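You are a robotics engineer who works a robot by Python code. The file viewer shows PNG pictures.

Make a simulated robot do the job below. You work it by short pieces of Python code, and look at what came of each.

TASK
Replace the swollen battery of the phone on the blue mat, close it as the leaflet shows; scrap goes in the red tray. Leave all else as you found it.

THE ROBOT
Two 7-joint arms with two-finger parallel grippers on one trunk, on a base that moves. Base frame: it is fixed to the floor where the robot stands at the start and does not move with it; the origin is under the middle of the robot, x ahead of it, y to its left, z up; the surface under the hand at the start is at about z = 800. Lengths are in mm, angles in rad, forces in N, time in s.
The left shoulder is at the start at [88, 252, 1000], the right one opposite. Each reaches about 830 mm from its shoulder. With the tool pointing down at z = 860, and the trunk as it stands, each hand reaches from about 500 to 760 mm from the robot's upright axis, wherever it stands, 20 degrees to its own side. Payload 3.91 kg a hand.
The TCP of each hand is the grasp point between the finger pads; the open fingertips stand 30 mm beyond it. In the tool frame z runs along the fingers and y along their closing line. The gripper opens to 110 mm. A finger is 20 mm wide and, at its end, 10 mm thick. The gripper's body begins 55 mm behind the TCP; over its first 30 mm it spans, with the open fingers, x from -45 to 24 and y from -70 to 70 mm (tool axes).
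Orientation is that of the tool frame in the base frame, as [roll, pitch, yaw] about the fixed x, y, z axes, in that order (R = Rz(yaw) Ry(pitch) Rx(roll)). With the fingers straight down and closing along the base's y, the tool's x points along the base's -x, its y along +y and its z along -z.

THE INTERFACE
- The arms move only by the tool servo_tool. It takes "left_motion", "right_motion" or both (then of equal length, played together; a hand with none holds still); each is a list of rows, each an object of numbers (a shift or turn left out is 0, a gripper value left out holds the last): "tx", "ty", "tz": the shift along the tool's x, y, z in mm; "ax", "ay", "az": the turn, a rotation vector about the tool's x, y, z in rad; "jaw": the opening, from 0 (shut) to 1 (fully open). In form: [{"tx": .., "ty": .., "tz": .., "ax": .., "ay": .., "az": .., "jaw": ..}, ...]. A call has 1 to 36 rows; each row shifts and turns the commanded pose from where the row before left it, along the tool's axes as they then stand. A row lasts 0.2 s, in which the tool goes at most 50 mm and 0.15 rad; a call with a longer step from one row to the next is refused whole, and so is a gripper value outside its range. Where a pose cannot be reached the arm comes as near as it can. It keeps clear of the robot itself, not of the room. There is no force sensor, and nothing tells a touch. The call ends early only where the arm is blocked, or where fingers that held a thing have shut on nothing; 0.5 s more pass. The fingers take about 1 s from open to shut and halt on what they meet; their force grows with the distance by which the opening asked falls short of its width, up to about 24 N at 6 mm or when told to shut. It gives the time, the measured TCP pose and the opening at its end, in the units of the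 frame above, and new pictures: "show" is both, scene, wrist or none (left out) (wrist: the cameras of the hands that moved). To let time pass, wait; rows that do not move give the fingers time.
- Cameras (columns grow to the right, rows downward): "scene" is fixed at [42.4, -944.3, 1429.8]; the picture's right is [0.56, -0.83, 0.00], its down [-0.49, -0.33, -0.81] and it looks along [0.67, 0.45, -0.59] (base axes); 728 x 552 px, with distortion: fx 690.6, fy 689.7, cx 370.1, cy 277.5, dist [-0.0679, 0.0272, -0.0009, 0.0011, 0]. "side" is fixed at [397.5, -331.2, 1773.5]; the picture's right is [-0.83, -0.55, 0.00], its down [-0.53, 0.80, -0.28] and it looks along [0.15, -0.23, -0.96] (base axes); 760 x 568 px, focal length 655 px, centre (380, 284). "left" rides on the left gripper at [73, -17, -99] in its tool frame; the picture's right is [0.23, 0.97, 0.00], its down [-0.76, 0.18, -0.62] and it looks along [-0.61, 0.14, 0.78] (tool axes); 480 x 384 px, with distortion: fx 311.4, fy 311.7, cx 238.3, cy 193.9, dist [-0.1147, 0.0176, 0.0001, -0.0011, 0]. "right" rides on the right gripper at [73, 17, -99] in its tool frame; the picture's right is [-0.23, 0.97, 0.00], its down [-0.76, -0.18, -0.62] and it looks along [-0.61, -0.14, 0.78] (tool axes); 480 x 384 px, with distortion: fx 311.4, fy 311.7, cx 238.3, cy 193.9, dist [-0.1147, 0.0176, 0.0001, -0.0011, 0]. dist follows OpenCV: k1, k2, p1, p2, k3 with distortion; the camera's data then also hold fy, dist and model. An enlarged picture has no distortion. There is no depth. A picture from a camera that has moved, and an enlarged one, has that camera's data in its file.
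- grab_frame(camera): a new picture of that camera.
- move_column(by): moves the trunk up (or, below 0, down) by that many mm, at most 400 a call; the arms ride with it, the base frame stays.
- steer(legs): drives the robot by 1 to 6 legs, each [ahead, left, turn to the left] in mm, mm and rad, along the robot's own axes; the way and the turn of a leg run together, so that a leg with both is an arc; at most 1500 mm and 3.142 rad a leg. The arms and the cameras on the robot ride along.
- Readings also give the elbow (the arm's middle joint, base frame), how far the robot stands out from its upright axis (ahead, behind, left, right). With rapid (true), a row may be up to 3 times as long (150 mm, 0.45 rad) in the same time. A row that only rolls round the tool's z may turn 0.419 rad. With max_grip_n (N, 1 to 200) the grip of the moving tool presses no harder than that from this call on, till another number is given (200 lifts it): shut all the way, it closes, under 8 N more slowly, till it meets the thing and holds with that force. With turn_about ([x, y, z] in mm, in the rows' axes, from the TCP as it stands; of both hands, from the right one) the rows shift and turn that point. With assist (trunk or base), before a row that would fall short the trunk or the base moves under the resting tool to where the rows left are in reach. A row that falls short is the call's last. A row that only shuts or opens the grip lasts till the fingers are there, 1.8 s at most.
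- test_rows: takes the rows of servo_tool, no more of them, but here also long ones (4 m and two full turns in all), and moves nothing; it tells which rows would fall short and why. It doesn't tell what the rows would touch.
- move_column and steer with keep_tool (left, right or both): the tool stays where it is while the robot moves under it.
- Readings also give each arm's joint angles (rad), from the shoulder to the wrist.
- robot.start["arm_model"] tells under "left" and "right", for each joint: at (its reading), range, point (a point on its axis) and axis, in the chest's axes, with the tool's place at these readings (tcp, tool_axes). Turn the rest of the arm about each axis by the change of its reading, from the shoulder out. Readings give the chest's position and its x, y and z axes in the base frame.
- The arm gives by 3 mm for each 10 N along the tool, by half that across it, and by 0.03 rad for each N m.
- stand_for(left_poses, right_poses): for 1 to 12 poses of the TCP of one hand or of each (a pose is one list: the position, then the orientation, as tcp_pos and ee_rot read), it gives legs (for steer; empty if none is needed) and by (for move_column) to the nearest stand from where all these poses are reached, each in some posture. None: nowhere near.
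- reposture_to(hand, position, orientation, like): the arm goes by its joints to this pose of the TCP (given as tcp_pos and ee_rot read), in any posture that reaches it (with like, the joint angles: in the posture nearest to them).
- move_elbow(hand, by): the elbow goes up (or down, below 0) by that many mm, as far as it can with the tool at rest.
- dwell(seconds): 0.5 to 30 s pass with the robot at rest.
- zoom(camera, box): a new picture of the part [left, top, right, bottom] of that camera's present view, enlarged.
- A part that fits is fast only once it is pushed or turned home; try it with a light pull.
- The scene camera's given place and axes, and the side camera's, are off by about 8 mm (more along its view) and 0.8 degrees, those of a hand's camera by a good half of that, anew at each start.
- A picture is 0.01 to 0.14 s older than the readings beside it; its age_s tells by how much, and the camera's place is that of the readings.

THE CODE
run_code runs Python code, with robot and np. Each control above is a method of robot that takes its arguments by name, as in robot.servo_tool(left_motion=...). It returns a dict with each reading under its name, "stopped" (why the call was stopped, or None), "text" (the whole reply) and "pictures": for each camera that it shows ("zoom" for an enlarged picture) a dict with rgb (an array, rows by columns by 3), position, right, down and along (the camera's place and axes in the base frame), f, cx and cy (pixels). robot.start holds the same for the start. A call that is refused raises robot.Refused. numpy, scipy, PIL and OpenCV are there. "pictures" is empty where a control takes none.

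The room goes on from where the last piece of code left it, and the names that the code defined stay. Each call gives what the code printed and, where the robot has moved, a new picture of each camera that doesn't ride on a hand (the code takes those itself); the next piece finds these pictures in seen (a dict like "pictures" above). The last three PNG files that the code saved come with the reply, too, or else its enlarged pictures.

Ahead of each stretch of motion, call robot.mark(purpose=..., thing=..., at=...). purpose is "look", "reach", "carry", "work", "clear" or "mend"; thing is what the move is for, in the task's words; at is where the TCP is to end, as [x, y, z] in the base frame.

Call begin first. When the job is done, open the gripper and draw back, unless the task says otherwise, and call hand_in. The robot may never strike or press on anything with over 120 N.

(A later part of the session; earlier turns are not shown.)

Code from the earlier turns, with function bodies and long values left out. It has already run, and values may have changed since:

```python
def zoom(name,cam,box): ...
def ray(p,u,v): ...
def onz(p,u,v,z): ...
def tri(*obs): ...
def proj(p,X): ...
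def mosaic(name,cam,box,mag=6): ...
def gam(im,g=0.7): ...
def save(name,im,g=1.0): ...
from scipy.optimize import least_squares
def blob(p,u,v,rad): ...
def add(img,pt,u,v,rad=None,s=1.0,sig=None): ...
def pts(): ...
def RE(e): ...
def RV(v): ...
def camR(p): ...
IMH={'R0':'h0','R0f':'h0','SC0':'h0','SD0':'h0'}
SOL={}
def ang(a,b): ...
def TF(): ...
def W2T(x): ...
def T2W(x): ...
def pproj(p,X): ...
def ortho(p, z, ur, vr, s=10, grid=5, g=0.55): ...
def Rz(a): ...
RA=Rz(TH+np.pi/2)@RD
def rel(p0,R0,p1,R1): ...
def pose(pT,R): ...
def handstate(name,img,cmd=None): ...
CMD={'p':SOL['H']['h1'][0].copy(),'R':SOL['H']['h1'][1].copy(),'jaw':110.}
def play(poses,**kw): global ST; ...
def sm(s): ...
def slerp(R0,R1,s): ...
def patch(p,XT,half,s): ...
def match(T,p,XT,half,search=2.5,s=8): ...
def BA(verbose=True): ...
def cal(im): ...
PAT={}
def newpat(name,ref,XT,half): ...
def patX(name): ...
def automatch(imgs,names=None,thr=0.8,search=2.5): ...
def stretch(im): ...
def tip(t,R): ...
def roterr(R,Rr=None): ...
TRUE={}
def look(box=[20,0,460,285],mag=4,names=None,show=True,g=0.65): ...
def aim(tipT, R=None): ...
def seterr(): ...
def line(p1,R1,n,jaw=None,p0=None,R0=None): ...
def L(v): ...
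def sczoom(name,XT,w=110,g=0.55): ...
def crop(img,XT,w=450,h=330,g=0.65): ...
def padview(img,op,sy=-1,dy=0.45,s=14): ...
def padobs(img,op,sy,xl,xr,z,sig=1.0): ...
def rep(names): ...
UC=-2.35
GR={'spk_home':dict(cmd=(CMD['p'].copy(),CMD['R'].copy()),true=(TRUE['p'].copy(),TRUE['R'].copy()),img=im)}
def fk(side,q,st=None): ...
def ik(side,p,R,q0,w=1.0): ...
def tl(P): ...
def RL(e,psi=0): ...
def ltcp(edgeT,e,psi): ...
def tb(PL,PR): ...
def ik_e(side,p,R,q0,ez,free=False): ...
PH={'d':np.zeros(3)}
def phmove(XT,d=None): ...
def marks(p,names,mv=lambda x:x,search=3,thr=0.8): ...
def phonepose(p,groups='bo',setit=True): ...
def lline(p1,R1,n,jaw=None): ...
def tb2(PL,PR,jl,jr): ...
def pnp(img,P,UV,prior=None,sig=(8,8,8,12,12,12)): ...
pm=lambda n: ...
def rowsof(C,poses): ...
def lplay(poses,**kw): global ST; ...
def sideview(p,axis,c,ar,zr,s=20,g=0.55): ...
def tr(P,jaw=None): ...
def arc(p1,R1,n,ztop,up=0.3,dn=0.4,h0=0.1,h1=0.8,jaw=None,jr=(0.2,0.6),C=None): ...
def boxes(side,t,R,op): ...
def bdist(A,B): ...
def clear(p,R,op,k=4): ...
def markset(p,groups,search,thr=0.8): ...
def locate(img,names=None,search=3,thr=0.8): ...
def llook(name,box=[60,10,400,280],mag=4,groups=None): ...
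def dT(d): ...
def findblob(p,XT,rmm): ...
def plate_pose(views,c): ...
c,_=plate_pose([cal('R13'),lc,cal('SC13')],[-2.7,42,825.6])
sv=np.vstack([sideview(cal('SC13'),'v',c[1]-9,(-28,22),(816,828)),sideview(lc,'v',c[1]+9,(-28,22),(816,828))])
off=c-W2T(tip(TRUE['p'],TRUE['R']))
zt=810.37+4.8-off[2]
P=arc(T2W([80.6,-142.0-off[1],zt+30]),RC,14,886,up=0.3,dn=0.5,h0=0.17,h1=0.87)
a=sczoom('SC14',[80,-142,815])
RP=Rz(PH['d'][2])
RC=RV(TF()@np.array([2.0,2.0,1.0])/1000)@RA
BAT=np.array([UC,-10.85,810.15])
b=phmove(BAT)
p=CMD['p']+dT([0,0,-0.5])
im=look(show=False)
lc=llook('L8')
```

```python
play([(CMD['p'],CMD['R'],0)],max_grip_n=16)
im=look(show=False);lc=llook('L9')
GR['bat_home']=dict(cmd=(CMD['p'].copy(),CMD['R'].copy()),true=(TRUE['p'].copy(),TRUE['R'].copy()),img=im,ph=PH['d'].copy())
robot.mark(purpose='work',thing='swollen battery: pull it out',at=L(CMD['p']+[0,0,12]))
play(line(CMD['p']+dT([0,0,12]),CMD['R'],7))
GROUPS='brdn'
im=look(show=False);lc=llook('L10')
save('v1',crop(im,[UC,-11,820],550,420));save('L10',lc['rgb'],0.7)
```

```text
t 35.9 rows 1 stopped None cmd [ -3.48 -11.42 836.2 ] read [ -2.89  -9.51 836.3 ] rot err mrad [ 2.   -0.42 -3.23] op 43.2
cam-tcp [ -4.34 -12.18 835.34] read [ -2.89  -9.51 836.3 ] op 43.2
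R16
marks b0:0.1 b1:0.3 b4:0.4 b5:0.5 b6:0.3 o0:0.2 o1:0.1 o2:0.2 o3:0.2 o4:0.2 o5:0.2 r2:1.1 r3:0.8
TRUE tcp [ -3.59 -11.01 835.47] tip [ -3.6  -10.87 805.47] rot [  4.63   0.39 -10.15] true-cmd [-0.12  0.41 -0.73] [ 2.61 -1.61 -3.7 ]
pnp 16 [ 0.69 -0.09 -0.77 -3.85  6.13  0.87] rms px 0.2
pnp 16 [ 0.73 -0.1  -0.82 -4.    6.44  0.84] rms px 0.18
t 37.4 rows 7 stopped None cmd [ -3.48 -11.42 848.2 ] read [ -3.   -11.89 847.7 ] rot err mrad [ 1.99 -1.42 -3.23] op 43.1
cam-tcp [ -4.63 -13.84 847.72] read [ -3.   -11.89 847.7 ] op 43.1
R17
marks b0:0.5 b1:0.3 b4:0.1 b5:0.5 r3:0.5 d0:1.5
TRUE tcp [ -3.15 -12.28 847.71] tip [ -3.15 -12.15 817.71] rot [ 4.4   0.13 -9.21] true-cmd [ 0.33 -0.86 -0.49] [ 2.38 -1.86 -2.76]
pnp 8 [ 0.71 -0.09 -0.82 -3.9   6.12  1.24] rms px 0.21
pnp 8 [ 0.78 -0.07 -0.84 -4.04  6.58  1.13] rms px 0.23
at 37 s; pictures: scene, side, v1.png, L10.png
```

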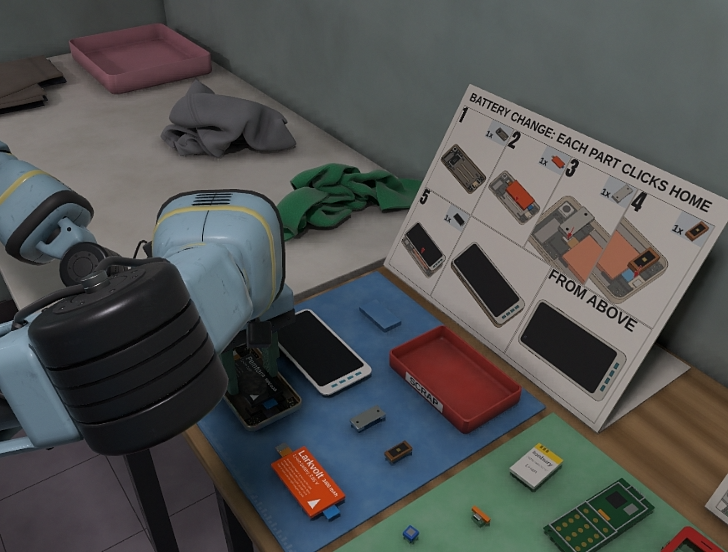

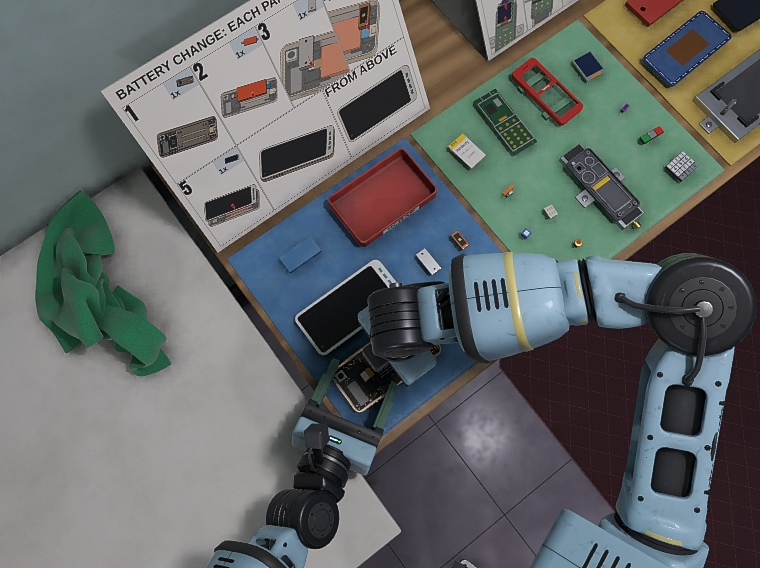

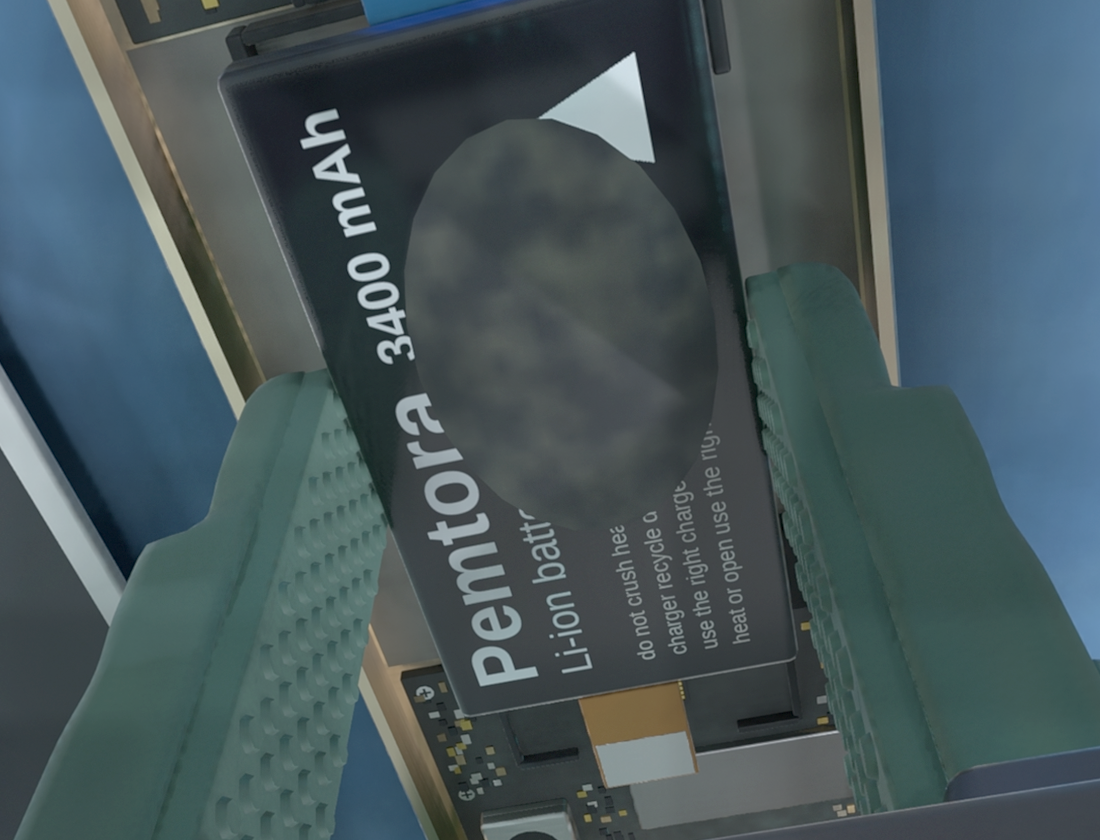

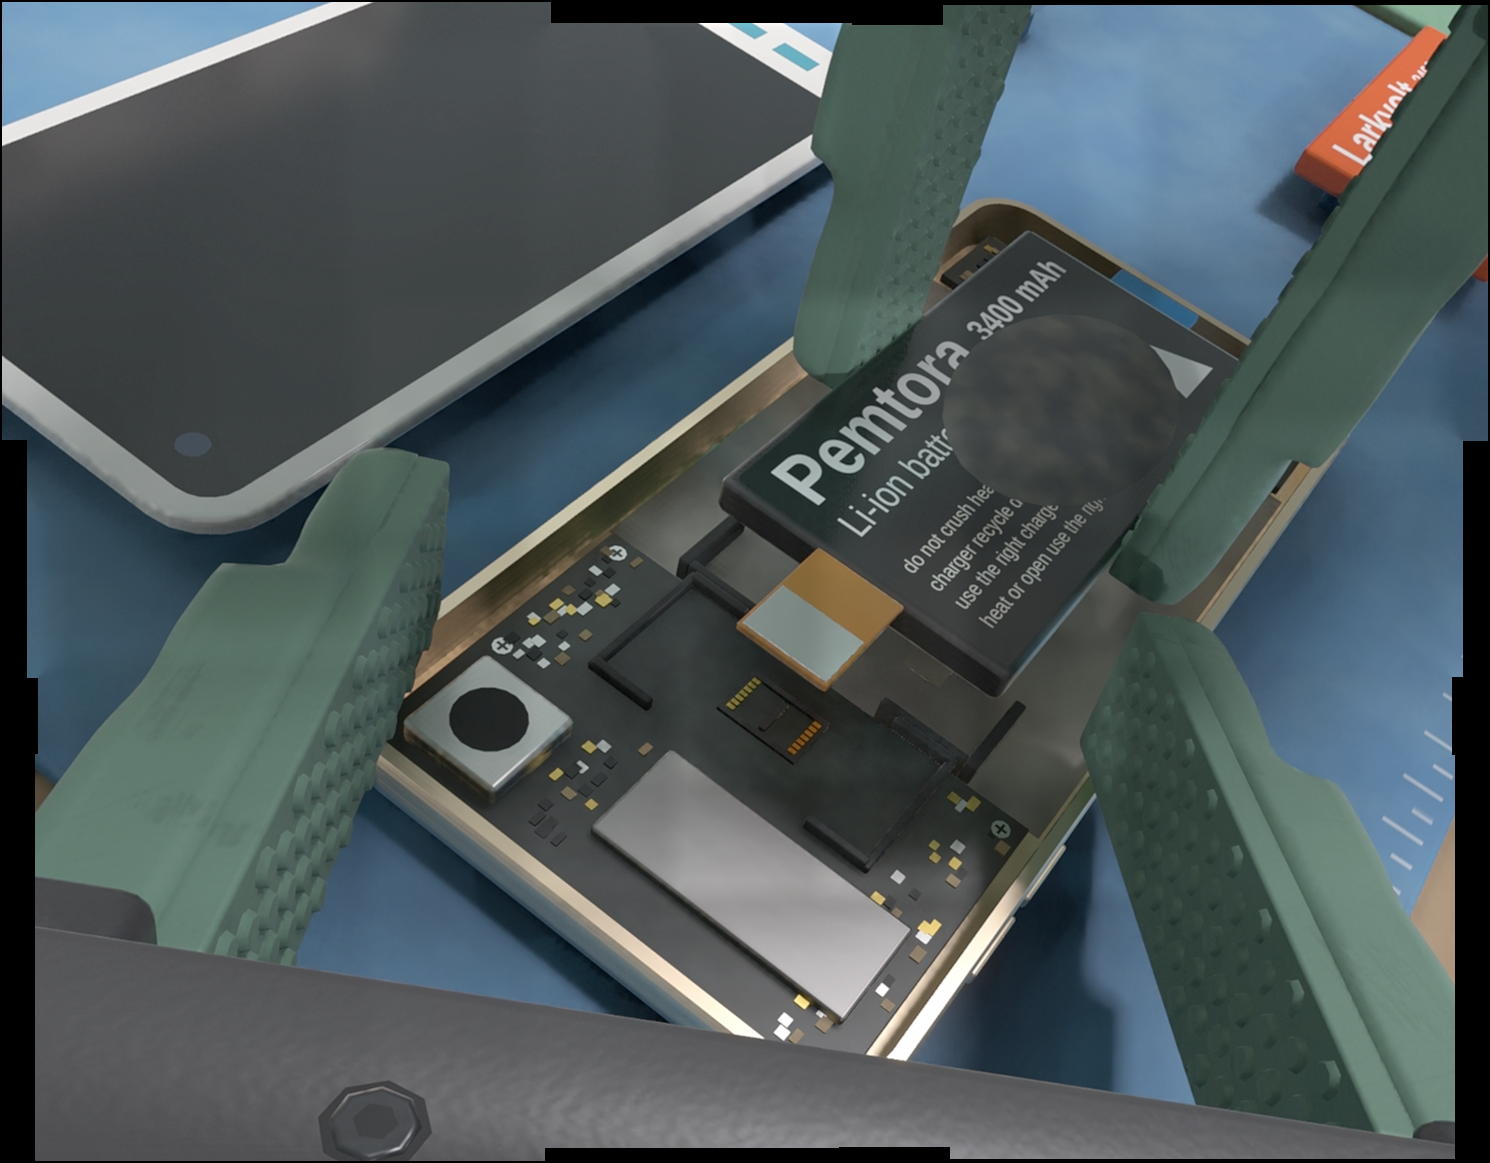

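```python
sc=cal('SC0');sd=cal('SD0');C_=[]
for n,a,b_ in [('NL',(1230,438),(706,560)),('FL',(1487,306),(535,349)),('FR',(1881,620),(897,96)),('NR',(1610,783),(1073,298))]:
    x,e=tri((sc,*a),(sd,*b_));C_.append(W2T(x))
TR=np.mean(C_,0);print(np.array(C_),TR)
print('leaflet foot',W2T(onz(sd,0,600,801)),W2T(onz(sd,880,2,801)),'floor corner',W2T(tri((sc,1487,372),(sd,572,400))[0]))
tg=T2W([TR[0]-1,TR[1]-2,838.0])
P=arc(tg,RC,16,880,up=0.3,dn=0.36,h0=0.04,h1=0.72)
t_=tr(P);print(t_)
if 'every row' in t_:
    robot.mark(purpose='carry',thing='swollen battery, to the red scrap tray',at=L(tg))
    play(P)
    im=look(show=False)
    a=sczoom('SC18',[TR[0],TR[1],815],w=150);save('v1',crop(im,[TR[0],TR[1],812],700,500));save('v2',a)
```

```text
[[ 162.83  -78.72  826.75]
 [ 250.48  -77.75  827.06]
 [ 251.71 -221.26  826.54]
 [ 162.69 -222.16  827.62]] [ 206.93 -149.97  826.99]
leaflet foot [292.62 100.35 801.  ] [ 292.33 -246.72  801.  ] floor corner [241.6  -82.76 808.81]
every row is in reach
t 40.9 rows 16 stopped None cmd [ 205.93 -151.97  838.  ] read [ 205.26 -151.44  837.6 ] rot err mrad [-1.   -2.59 -3.69] op 43.1
cam-tcp [ 204.51 -152.91  837.29] read [ 205.26 -151.44  837.6 ] op 43.1
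R18
no marks
at 41 s; pictures: scene, side, v1.png, v2.png
```

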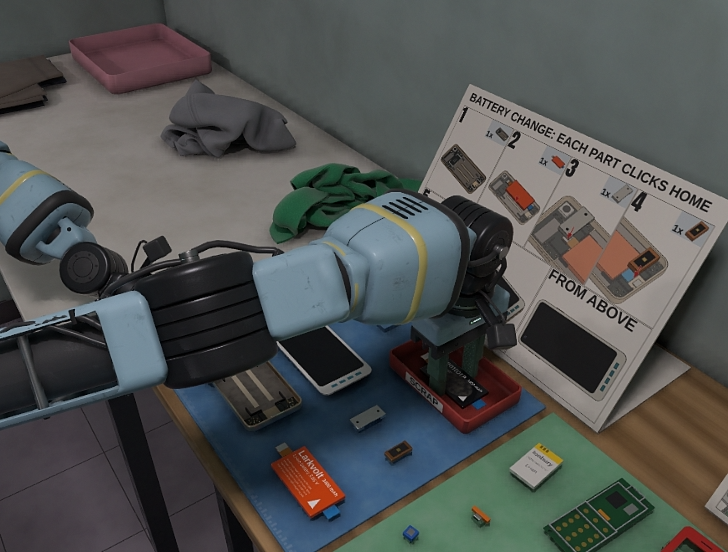

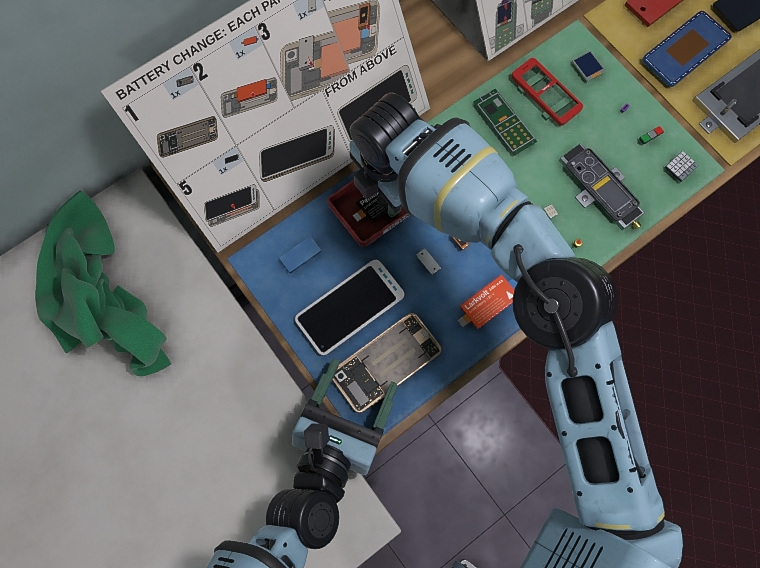

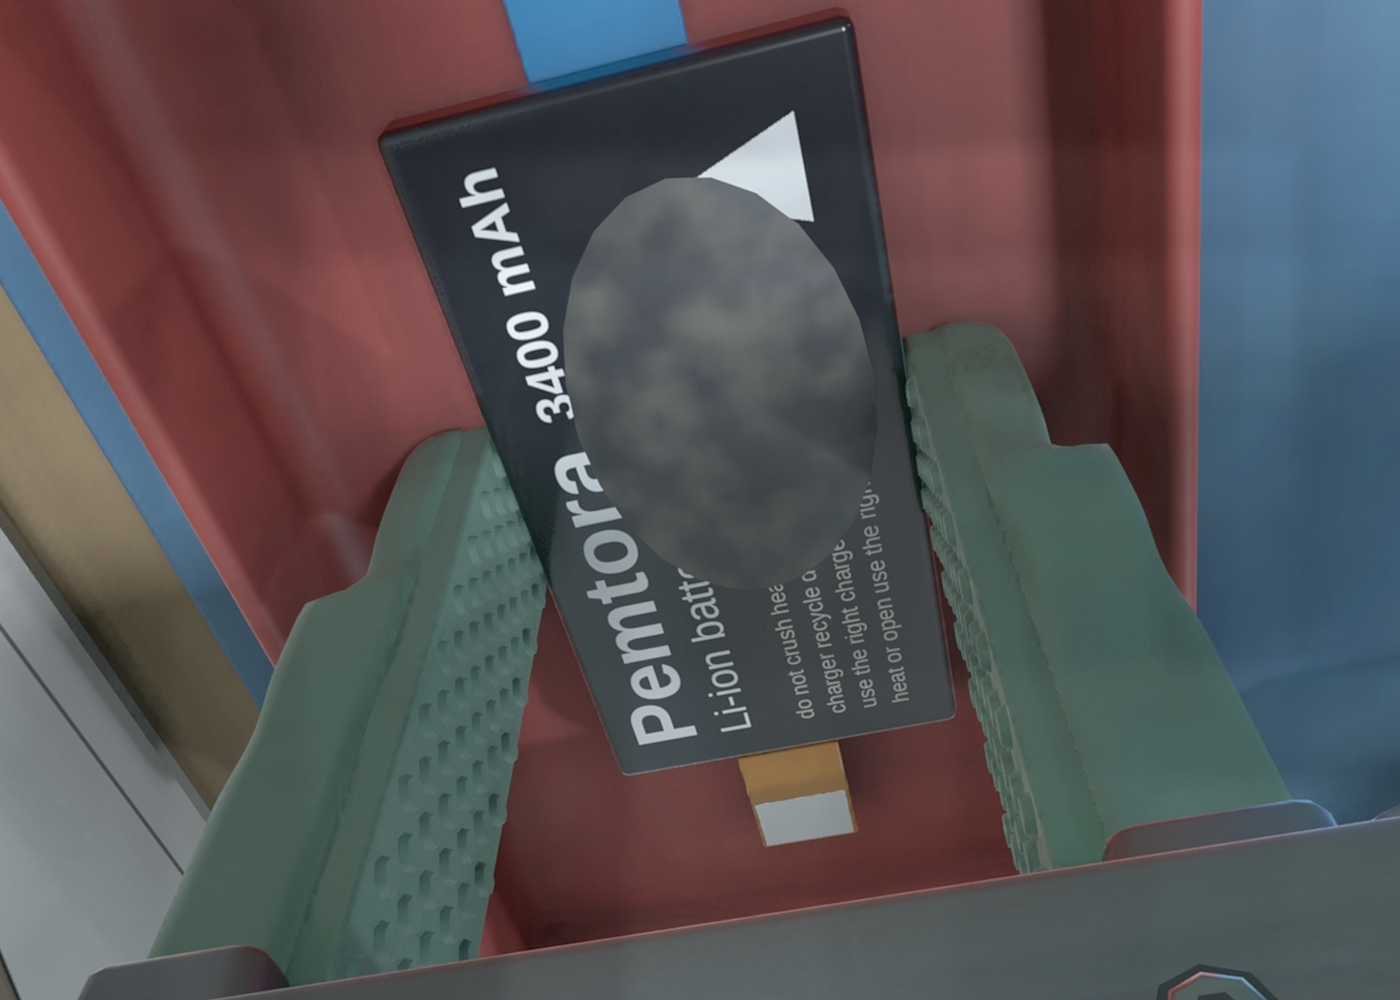

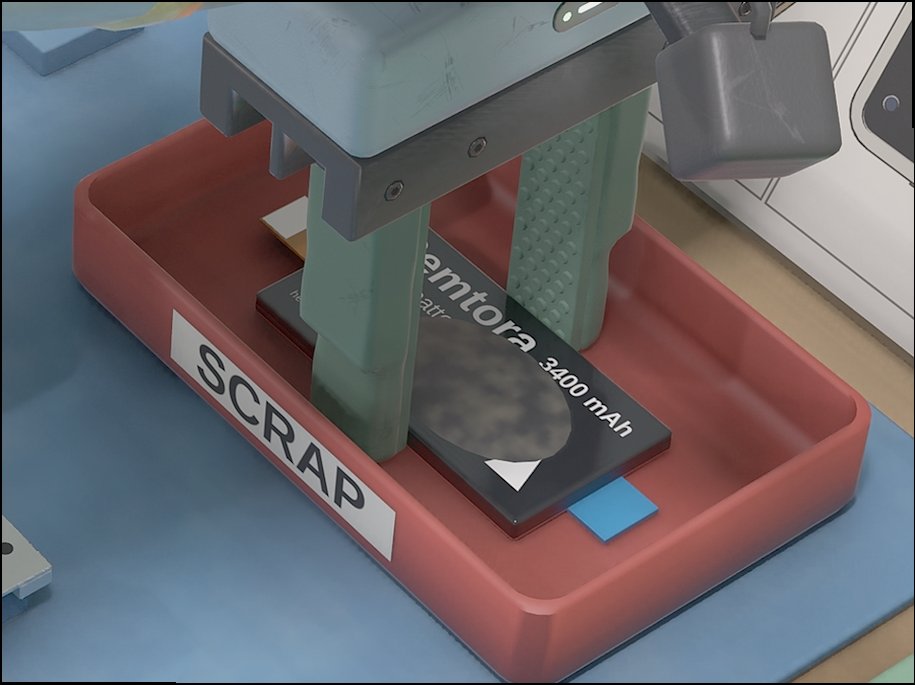

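```python
mosaic('SD18','side',[318,270,530,420],6);IMH['SD18']='h18';phonepose(cal('SD18'),'b')
# shared label marks: old battery (first pose) -> new battery on its rest
D=[]
for q,hf in [((11.9,-41.7),5),((11.9,-29.8),5),((-11,18),5),((1.5,18),3.5),((-15,-43),3)]:
    for ref in('R0','R1'):
        XT=np.array([*q,810.15]);T,_=patch(cal('R2w' if ref=='R1' else 'R0'),XT,hf,8)
        uv,s_=match(T,cal(ref),XT+[-22.8,-166.3,816.54-810.15],hf,3)
        if uv is not None:
            d=W2T(onz(cal(ref),*uv,816.54))-XT;print(q,ref,d,round(s_,2));D.append(d)
DN=np.median(D,0);NB=BAT+DN;print(DN,NB)
save('v1',np.vstack([ortho(cal('SD18'),808.2,(-45,40),(-80,85),s=9,g=0.7),ortho(cal('R1'),816.5,(-52,2),(-257,-92),s=9,g=0.8)]))
```

```text
phone 12 du,dv [-1.09 -0.34] yaw mrad -6.8 rms 0.03
(11.9, -41.7) R0 [ -22.92 -166.53    6.39] 1.0
(11.9, -41.7) R1 [ -22.93 -166.56    6.39] 0.99
(11.9, -29.8) R0 [ -22.91 -166.54    6.39] 0.98
(11.9, -29.8) R1 [ -22.95 -166.58    6.39] 0.98
(-11, 18) R0 [ -22.94 -166.62    6.39] 0.99
(-11, 18) R1 [ -22.94 -166.58    6.39] 0.96
(1.5, 18) R0 [ -22.93 -166.62    6.39] 0.99
(1.5, 18) R1 [ -22.94 -166.6     6.39] 0.97
(-15, -43) R0 [ -22.75 -166.55    6.39] 1.0
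(-15, -43) R1 [ -22.75 -166.59    6.39] 1.0
[ -22.93 -166.58    6.39] [ -25.28 -177.43  816.54]
at 41 s; pictures: v1.png
```

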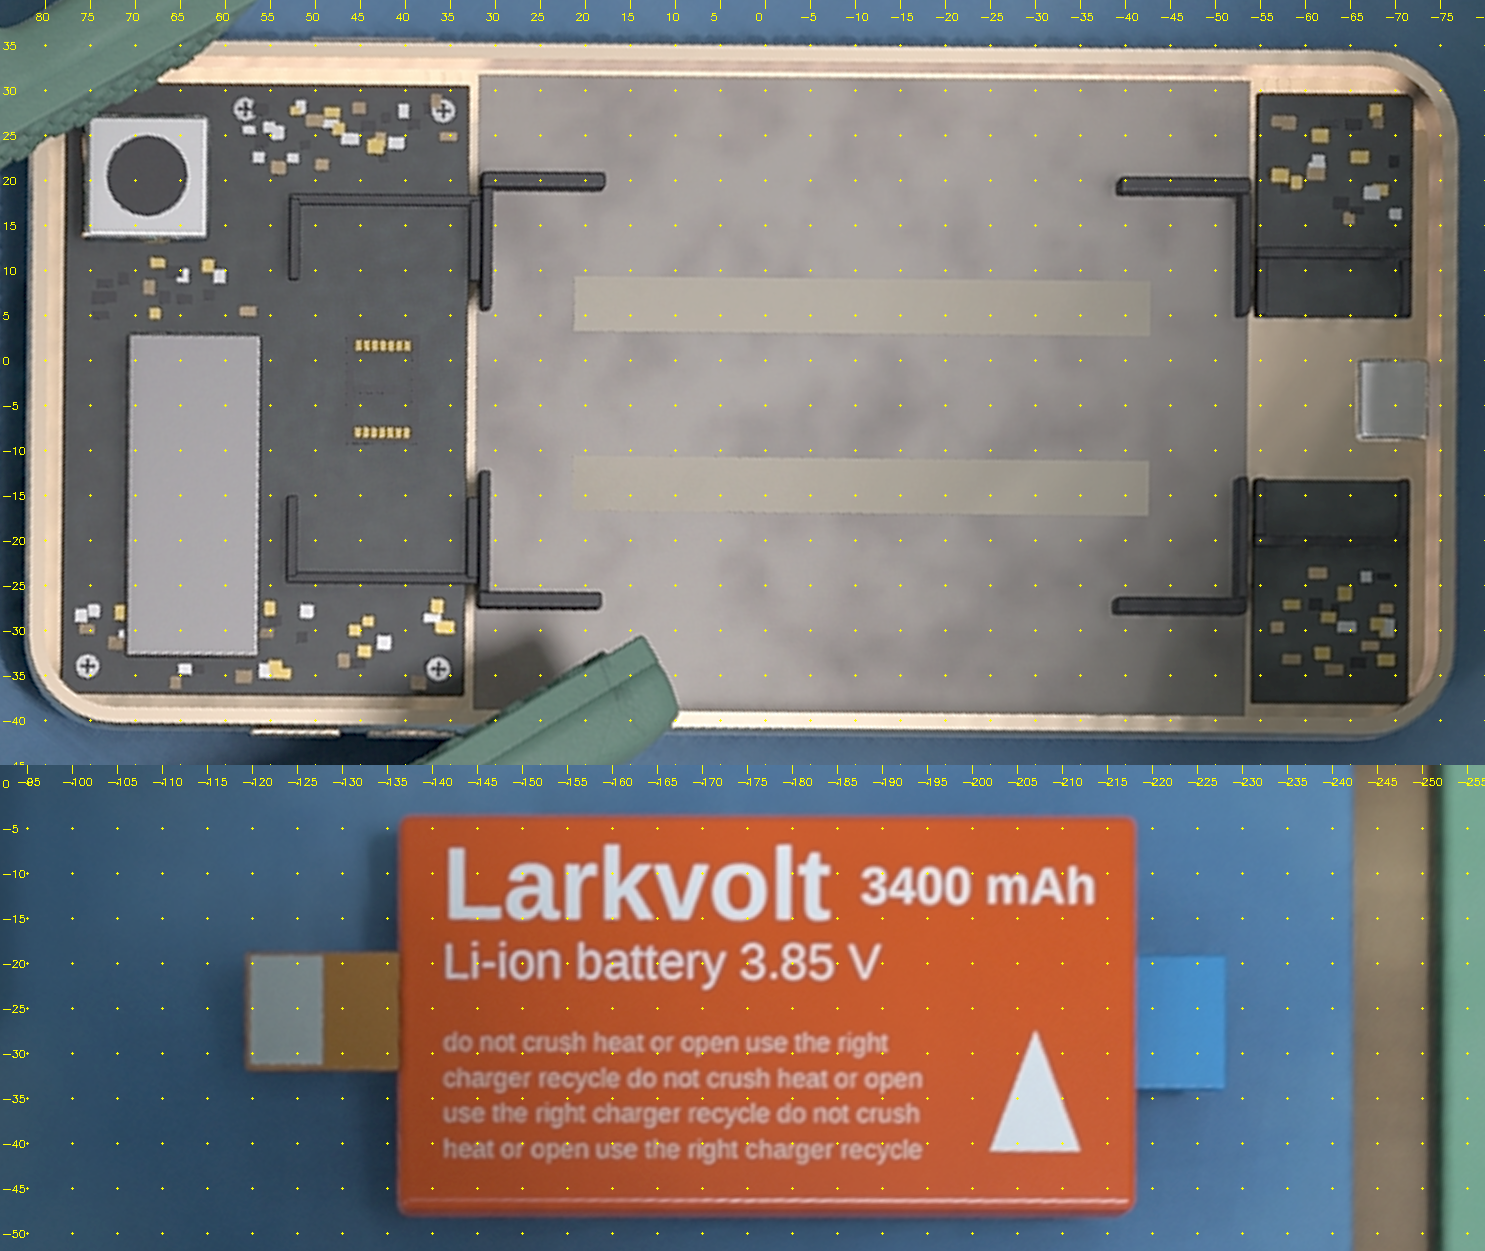

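```python
p=CMD['p']+dT([0,0,-0.6])
robot.mark(purpose='clear',thing='swollen battery in the scrap tray',at=L(p+[0,0,35]))
play([(p,CMD['R'],None),(p,CMD['R'],50)])
tg=T2W([NB[0]+0.2,NB[1],843.0])
robot.mark(purpose='reach',thing='new battery',at=L(tg))
P=arc(tg,RC,15,874,up=0.27,dn=0.42,h0=0.12,h1=0.78)
t_=tr(P);print(t_)
if 'every row' in t_:
    play(P)
    im=look(show=False)
    a=sczoom('SC19',NB,w=130);save('v1',crop(im,NB,600,450));save('v2',a)
```

```text
t 42.0 rows 2 stopped None cmd [ 205.93 -151.97  837.4 ] read [ 205.27 -151.76  837.1 ] rot err mrad [-1.   -2.59 -3.69] op 50.4
every row is in reach
t 45.3 rows 15 stopped None cmd [ -25.08 -177.43  843.  ] read [ -24.75 -176.29  842.4 ] rot err mrad [-3.   -2.59 -2.69] op 50.3
cam-tcp [ -26.36 -178.06  841.72] read [ -24.75 -176.29  842.4 ] op 50.3
R19
marks r13:0.3 n0:0.2 n1:0.2 n2:0.1 n3:0.1 n4:0.2 n5:0.1 n6:0.1 n7:0.3 n8:0.2
TRUE tcp [ -26.3  -177.81  841.86] tip [ -26.26 -177.8   811.86] rot [ 0.44 -1.2  -0.37] true-cmd [-1.22 -0.38 -1.14] [-1.56 -3.2  -1.37]
at 45 s; pictures: scene, side, v1.png, v2.png
```

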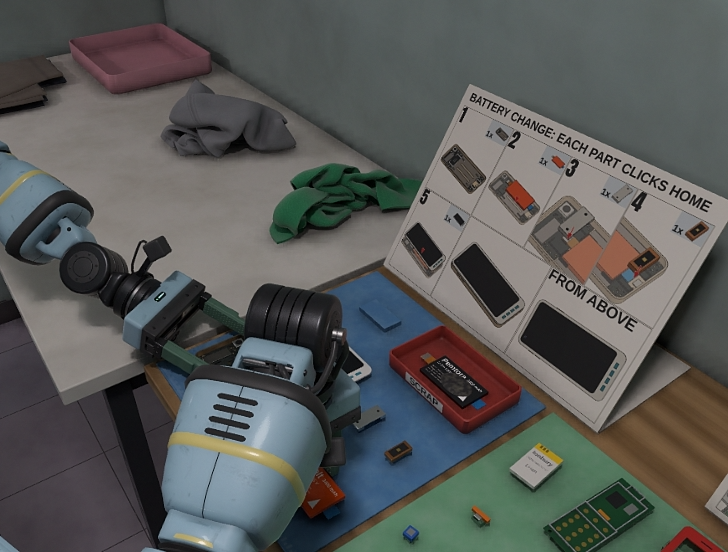

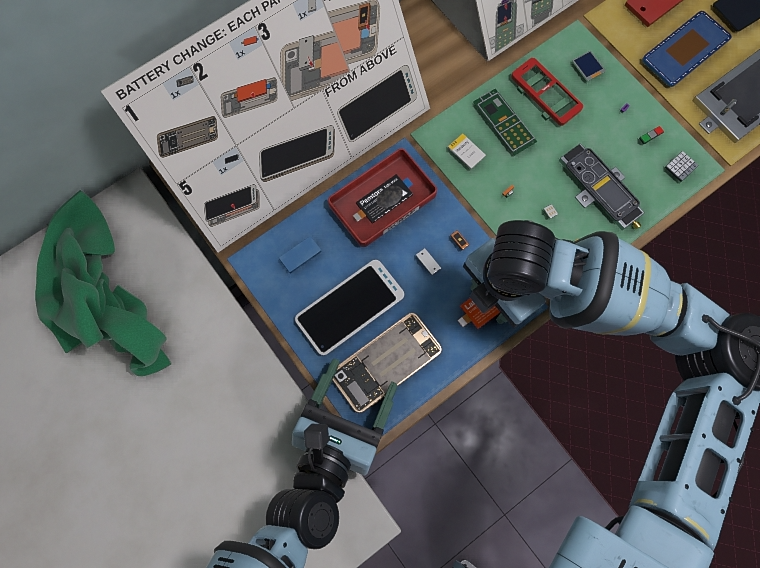

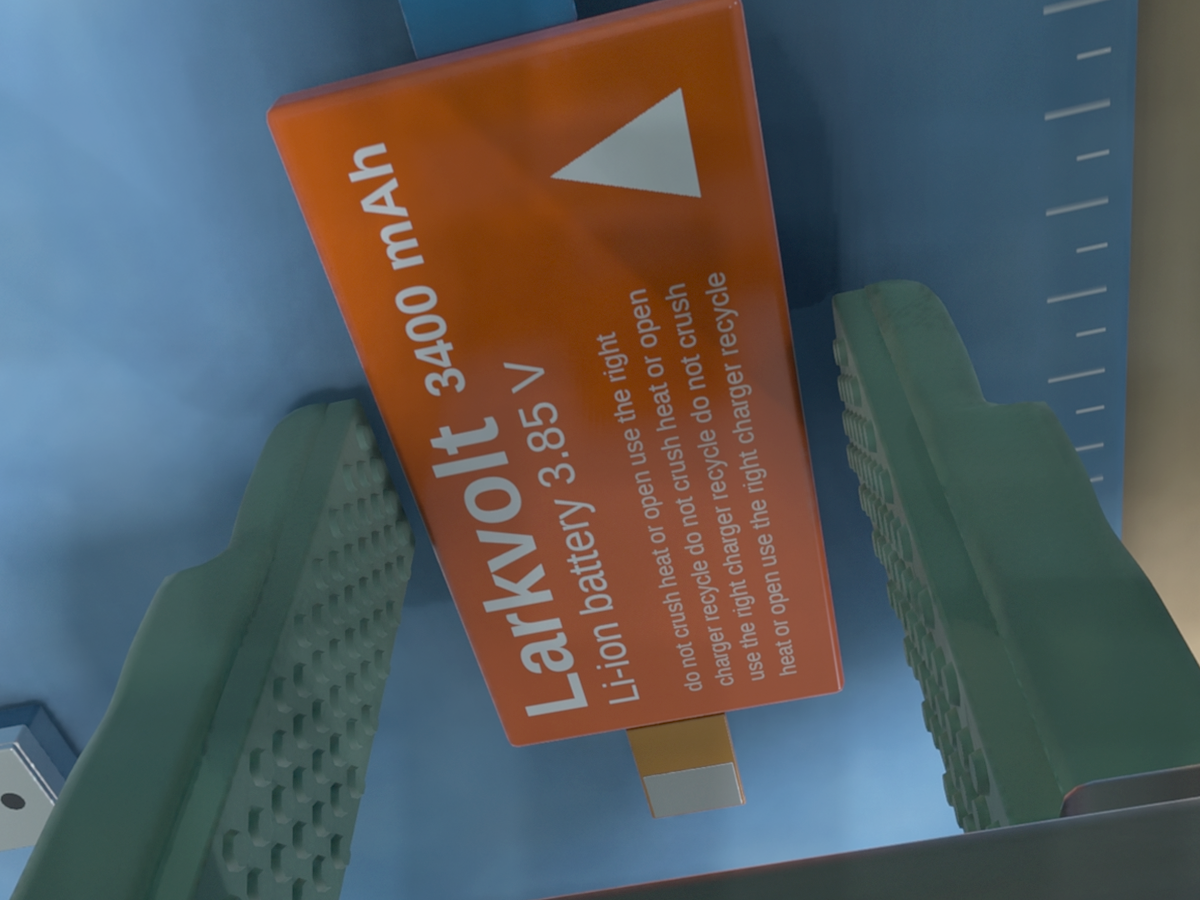

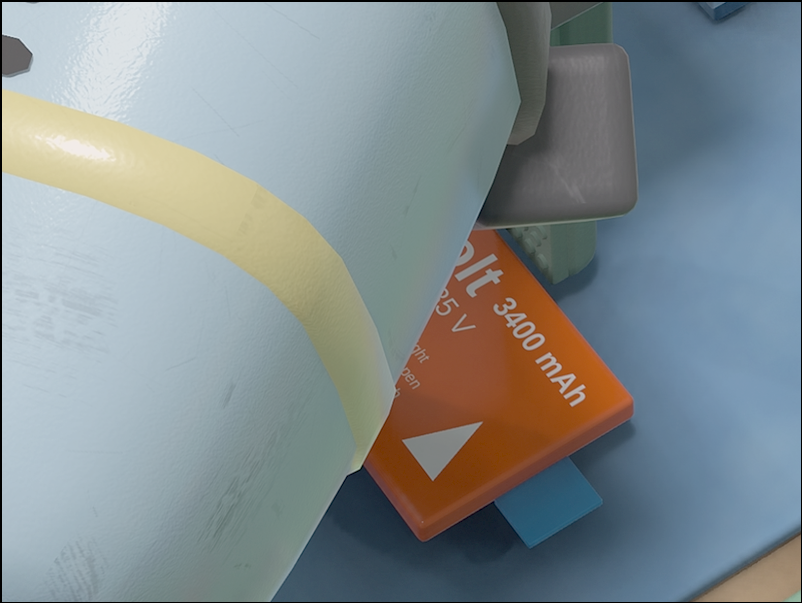

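```python
p=CMD['p']+dT([0.9,0.3,0.9])
play([(p,CMD['R'],None),(p,CMD['R'],0)],max_grip_n=20)
RP=Rz(PH['d'][2]);b=phmove(BAT)
robot.mark(purpose='carry',thing='new battery, into the bay',at=L(T2W([b[0],b[1],836.4])))
P=arc(T2W([b[0]+0.2,b[1],843.6]),RP@RC,14,858,up=0.25,dn=0.33,h0=0.08,h1=0.78)
u0=W2T(CMD['p'])[0]
P=[(T2W([u0+(b[0]+0.2-u0)*sm(((i+1)/14-0.08)/0.5),*W2T(q[0])[1:]]),q[1],None) for i,q in enumerate(P)]
play(P)
GROUPS='brd'
im=look(show=False);lc=llook('L11')
def objpose(views,group,c0,c,yaw=0,search=2.5,verbose=True):
    # rigid pose of a marked part: c0 its centre in the first model, c the guess now (table axes)
    x=np.array([*c,0,0,yaw*1000.]);names=[n for n in PAT if n[0]==group]
    mv=lambda XT,x: (np.array(XT)-c0)@RV(x[3:]/1000).T+x[:3]
    for sr in(search,1.0):
        OB=[(p,marks(p,names,lambda XT:mv(XT,x),sr)) for p in views]
        def res(x):
            r=[(pproj(p,T2W(mv(W2T(SOL['X'][n]),x)))-uv)/0.4 for p,M in OB for n,uv in M]
            return np.concatenate(r+[x[3:5]/30])
        o=least_squares(res,x,loss='soft_l1');x=o.x
    if verbose: print('part',[len(M) for _,M in OB],'centre',x[:3],'rot mrad',x[3:],'rms',(np.sqrt(np.mean(o.fun**2))*0.4).round(2))
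    return x
tp=W2T(tip(TRUE['p'],TRUE['R']))
x=objpose([cal(im),lc],'n',NB,tp+[0,0,3.8],PH['d'][2]);objpose([cal(im)],'n',NB,x[:3],PH['d'][2]);objpose([lc],'n',NB,x[:3],PH['d'][2]);print('want',b,PH['d'][2]*1000)
save('v1',crop(im,[UC,-11,815],550,450));save('L11',lc['rgb'],0.7)
```

```text
t 46.3 rows 2 stopped None cmd [ -24.18 -177.13  843.9 ] read [ -25.43 -177.06  843.2 ] rot err mrad [-3.   -4.59 -2.69] op 42.9
t 49.6 rows 14 stopped None cmd [ -3.34 -11.19 843.6 ] read [ -3.53 -10.69 843.2 ] rot err mrad [-3.03 -3.57 -2.88] op 42.9
cam-tcp [ -5.3  -11.17 842.45] read [ -3.53 -10.69 843.2 ] op 42.9
R20
marks b0:0.3 b1:0.2 b4:0.0 b5:0.1 b6:0.2 b11:0.1 r3:0.3
TRUE tcp [ -4.25 -10.76 842.33] tip [ -4.18 -10.73 812.33] rot [ 1.01 -2.35 -8.81] true-cmd [-0.91  0.43 -1.27] [-1.02 -4.33 -3.01]
pnp 8 [ 0.75 -0.33 -0.65 -2.36  6.77  2.81] rms px 4.42
pnp 7 [ 0.64 -0.24 -0.85 -3.69  6.46  3.66] rms px 0.17
part [8, 9] centre [ -4.15 -10.71 816.83] rot mrad [ 0.17 -1.49 -9.02] rms 0.14
part [8] centre [ -4.17 -10.74 816.87] rot mrad [ 0.44 -2.52 -8.93] rms 0.09
part [9] centre [ -4.13 -10.71 816.83] rot mrad [-0.43 -0.73 -9.16] rms 0.08
want [ -3.54 -11.19 810.15] -6.812504447416401
at 50 s; pictures: scene, side, v1.png, L11.png
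```

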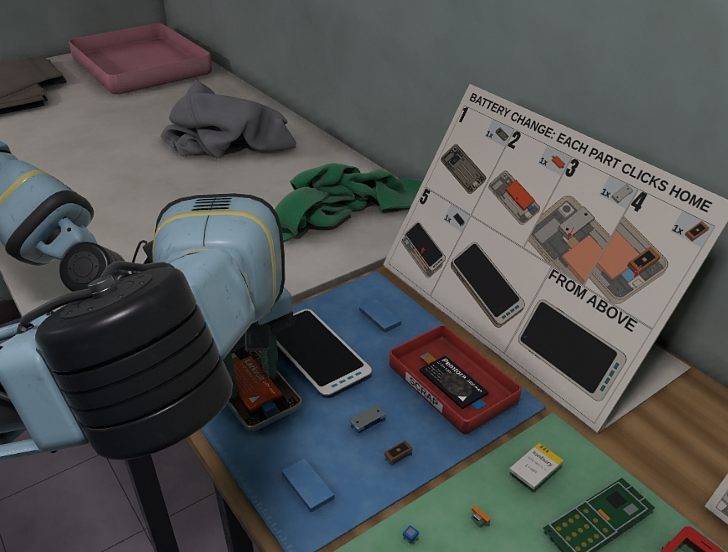

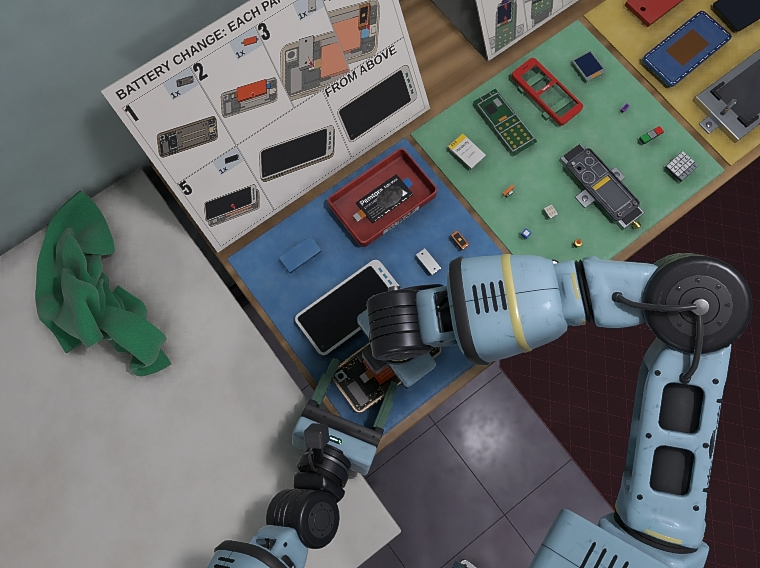

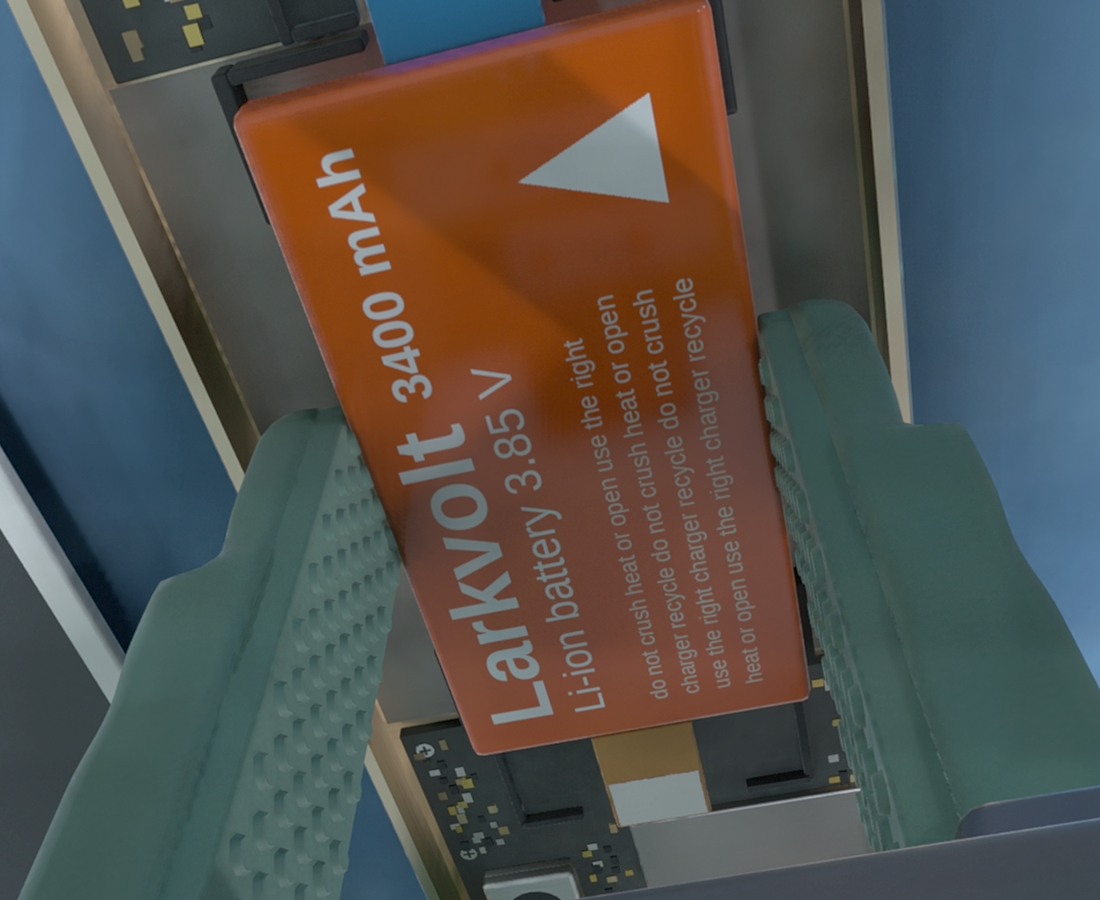

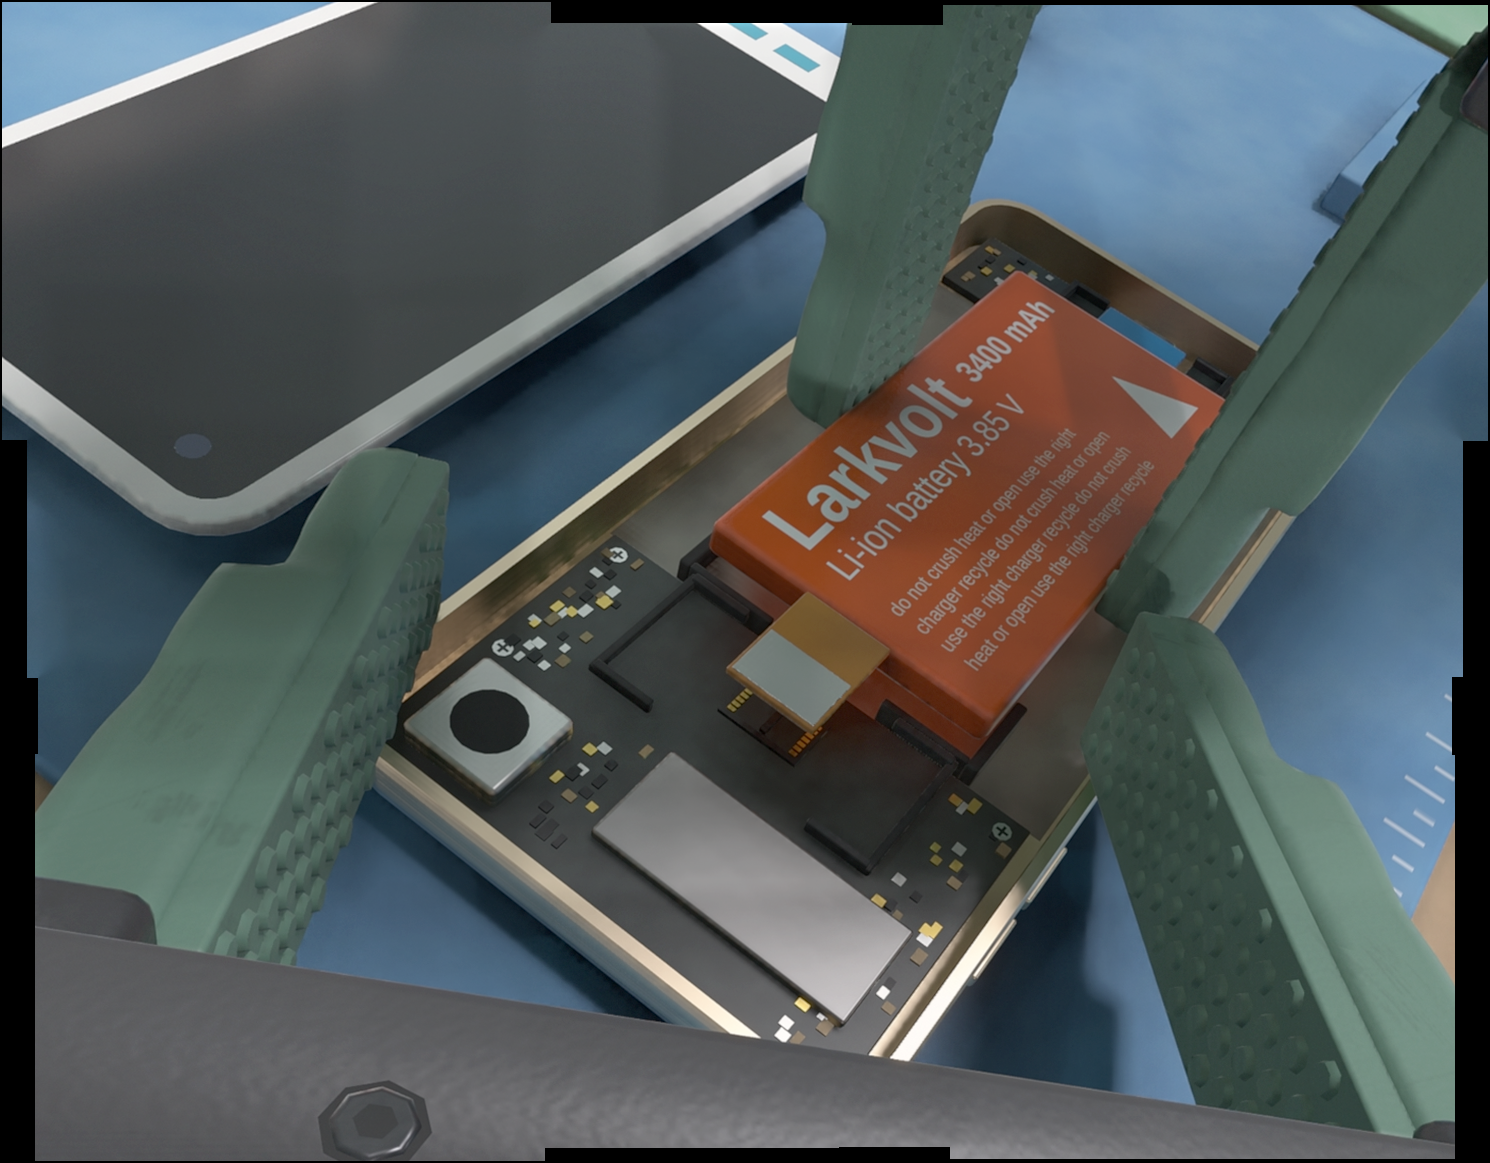

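```python
play(line(CMD['p']+dT([0.61,-0.48,-1.8]),Rz(0.002)@CMD['R'],2))
im=look(show=False);lc=llook('L12')
x=objpose([cal(im),lc],'n',NB,[b[0],b[1],815],PH['d'][2]);print('want',b,PH['d'][2]*1000)
save('L12',lc['rgb'][100:900,550:1450],0.7)
```

```text
t 50.3 rows 2 stopped None cmd [ -2.73 -11.67 841.8 ] read [ -2.57  -9.82 840.9 ] rot err mrad [-3.02 -3.57 -4.88] op 42.9
cam-tcp [ -3.68 -10.89 841.58] read [ -2.57  -9.82 840.9 ] op 42.9
R21
marks b0:0.3 b1:0.3 b4:0.1 b5:0.3 b6:0.2 b11:0.2 r2:0.6 r3:0.2
TRUE tcp [ -2.63 -10.97 841.38] tip [ -2.56 -10.94 811.38] rot [ 1.01 -2.31 -9.08] true-cmd [ 0.09  0.7  -0.42] [-1.01 -4.3  -5.27]
pnp 8 [ 1.15 -0.17 -0.56 -2.8   8.55  0.96] rms px 0.35
pnp 8 [ 1.23 -0.16 -0.61 -3.06  9.09  0.85] rms px 0.34
part [8, 9] centre [ -2.6  -10.9  815.81] rot mrad [ 0.65 -2.13 -9.09] rms 0.58
want [ -3.54 -11.19 810.15] -6.812504447416401
at 50 s; pictures: scene, side, L12.png
```

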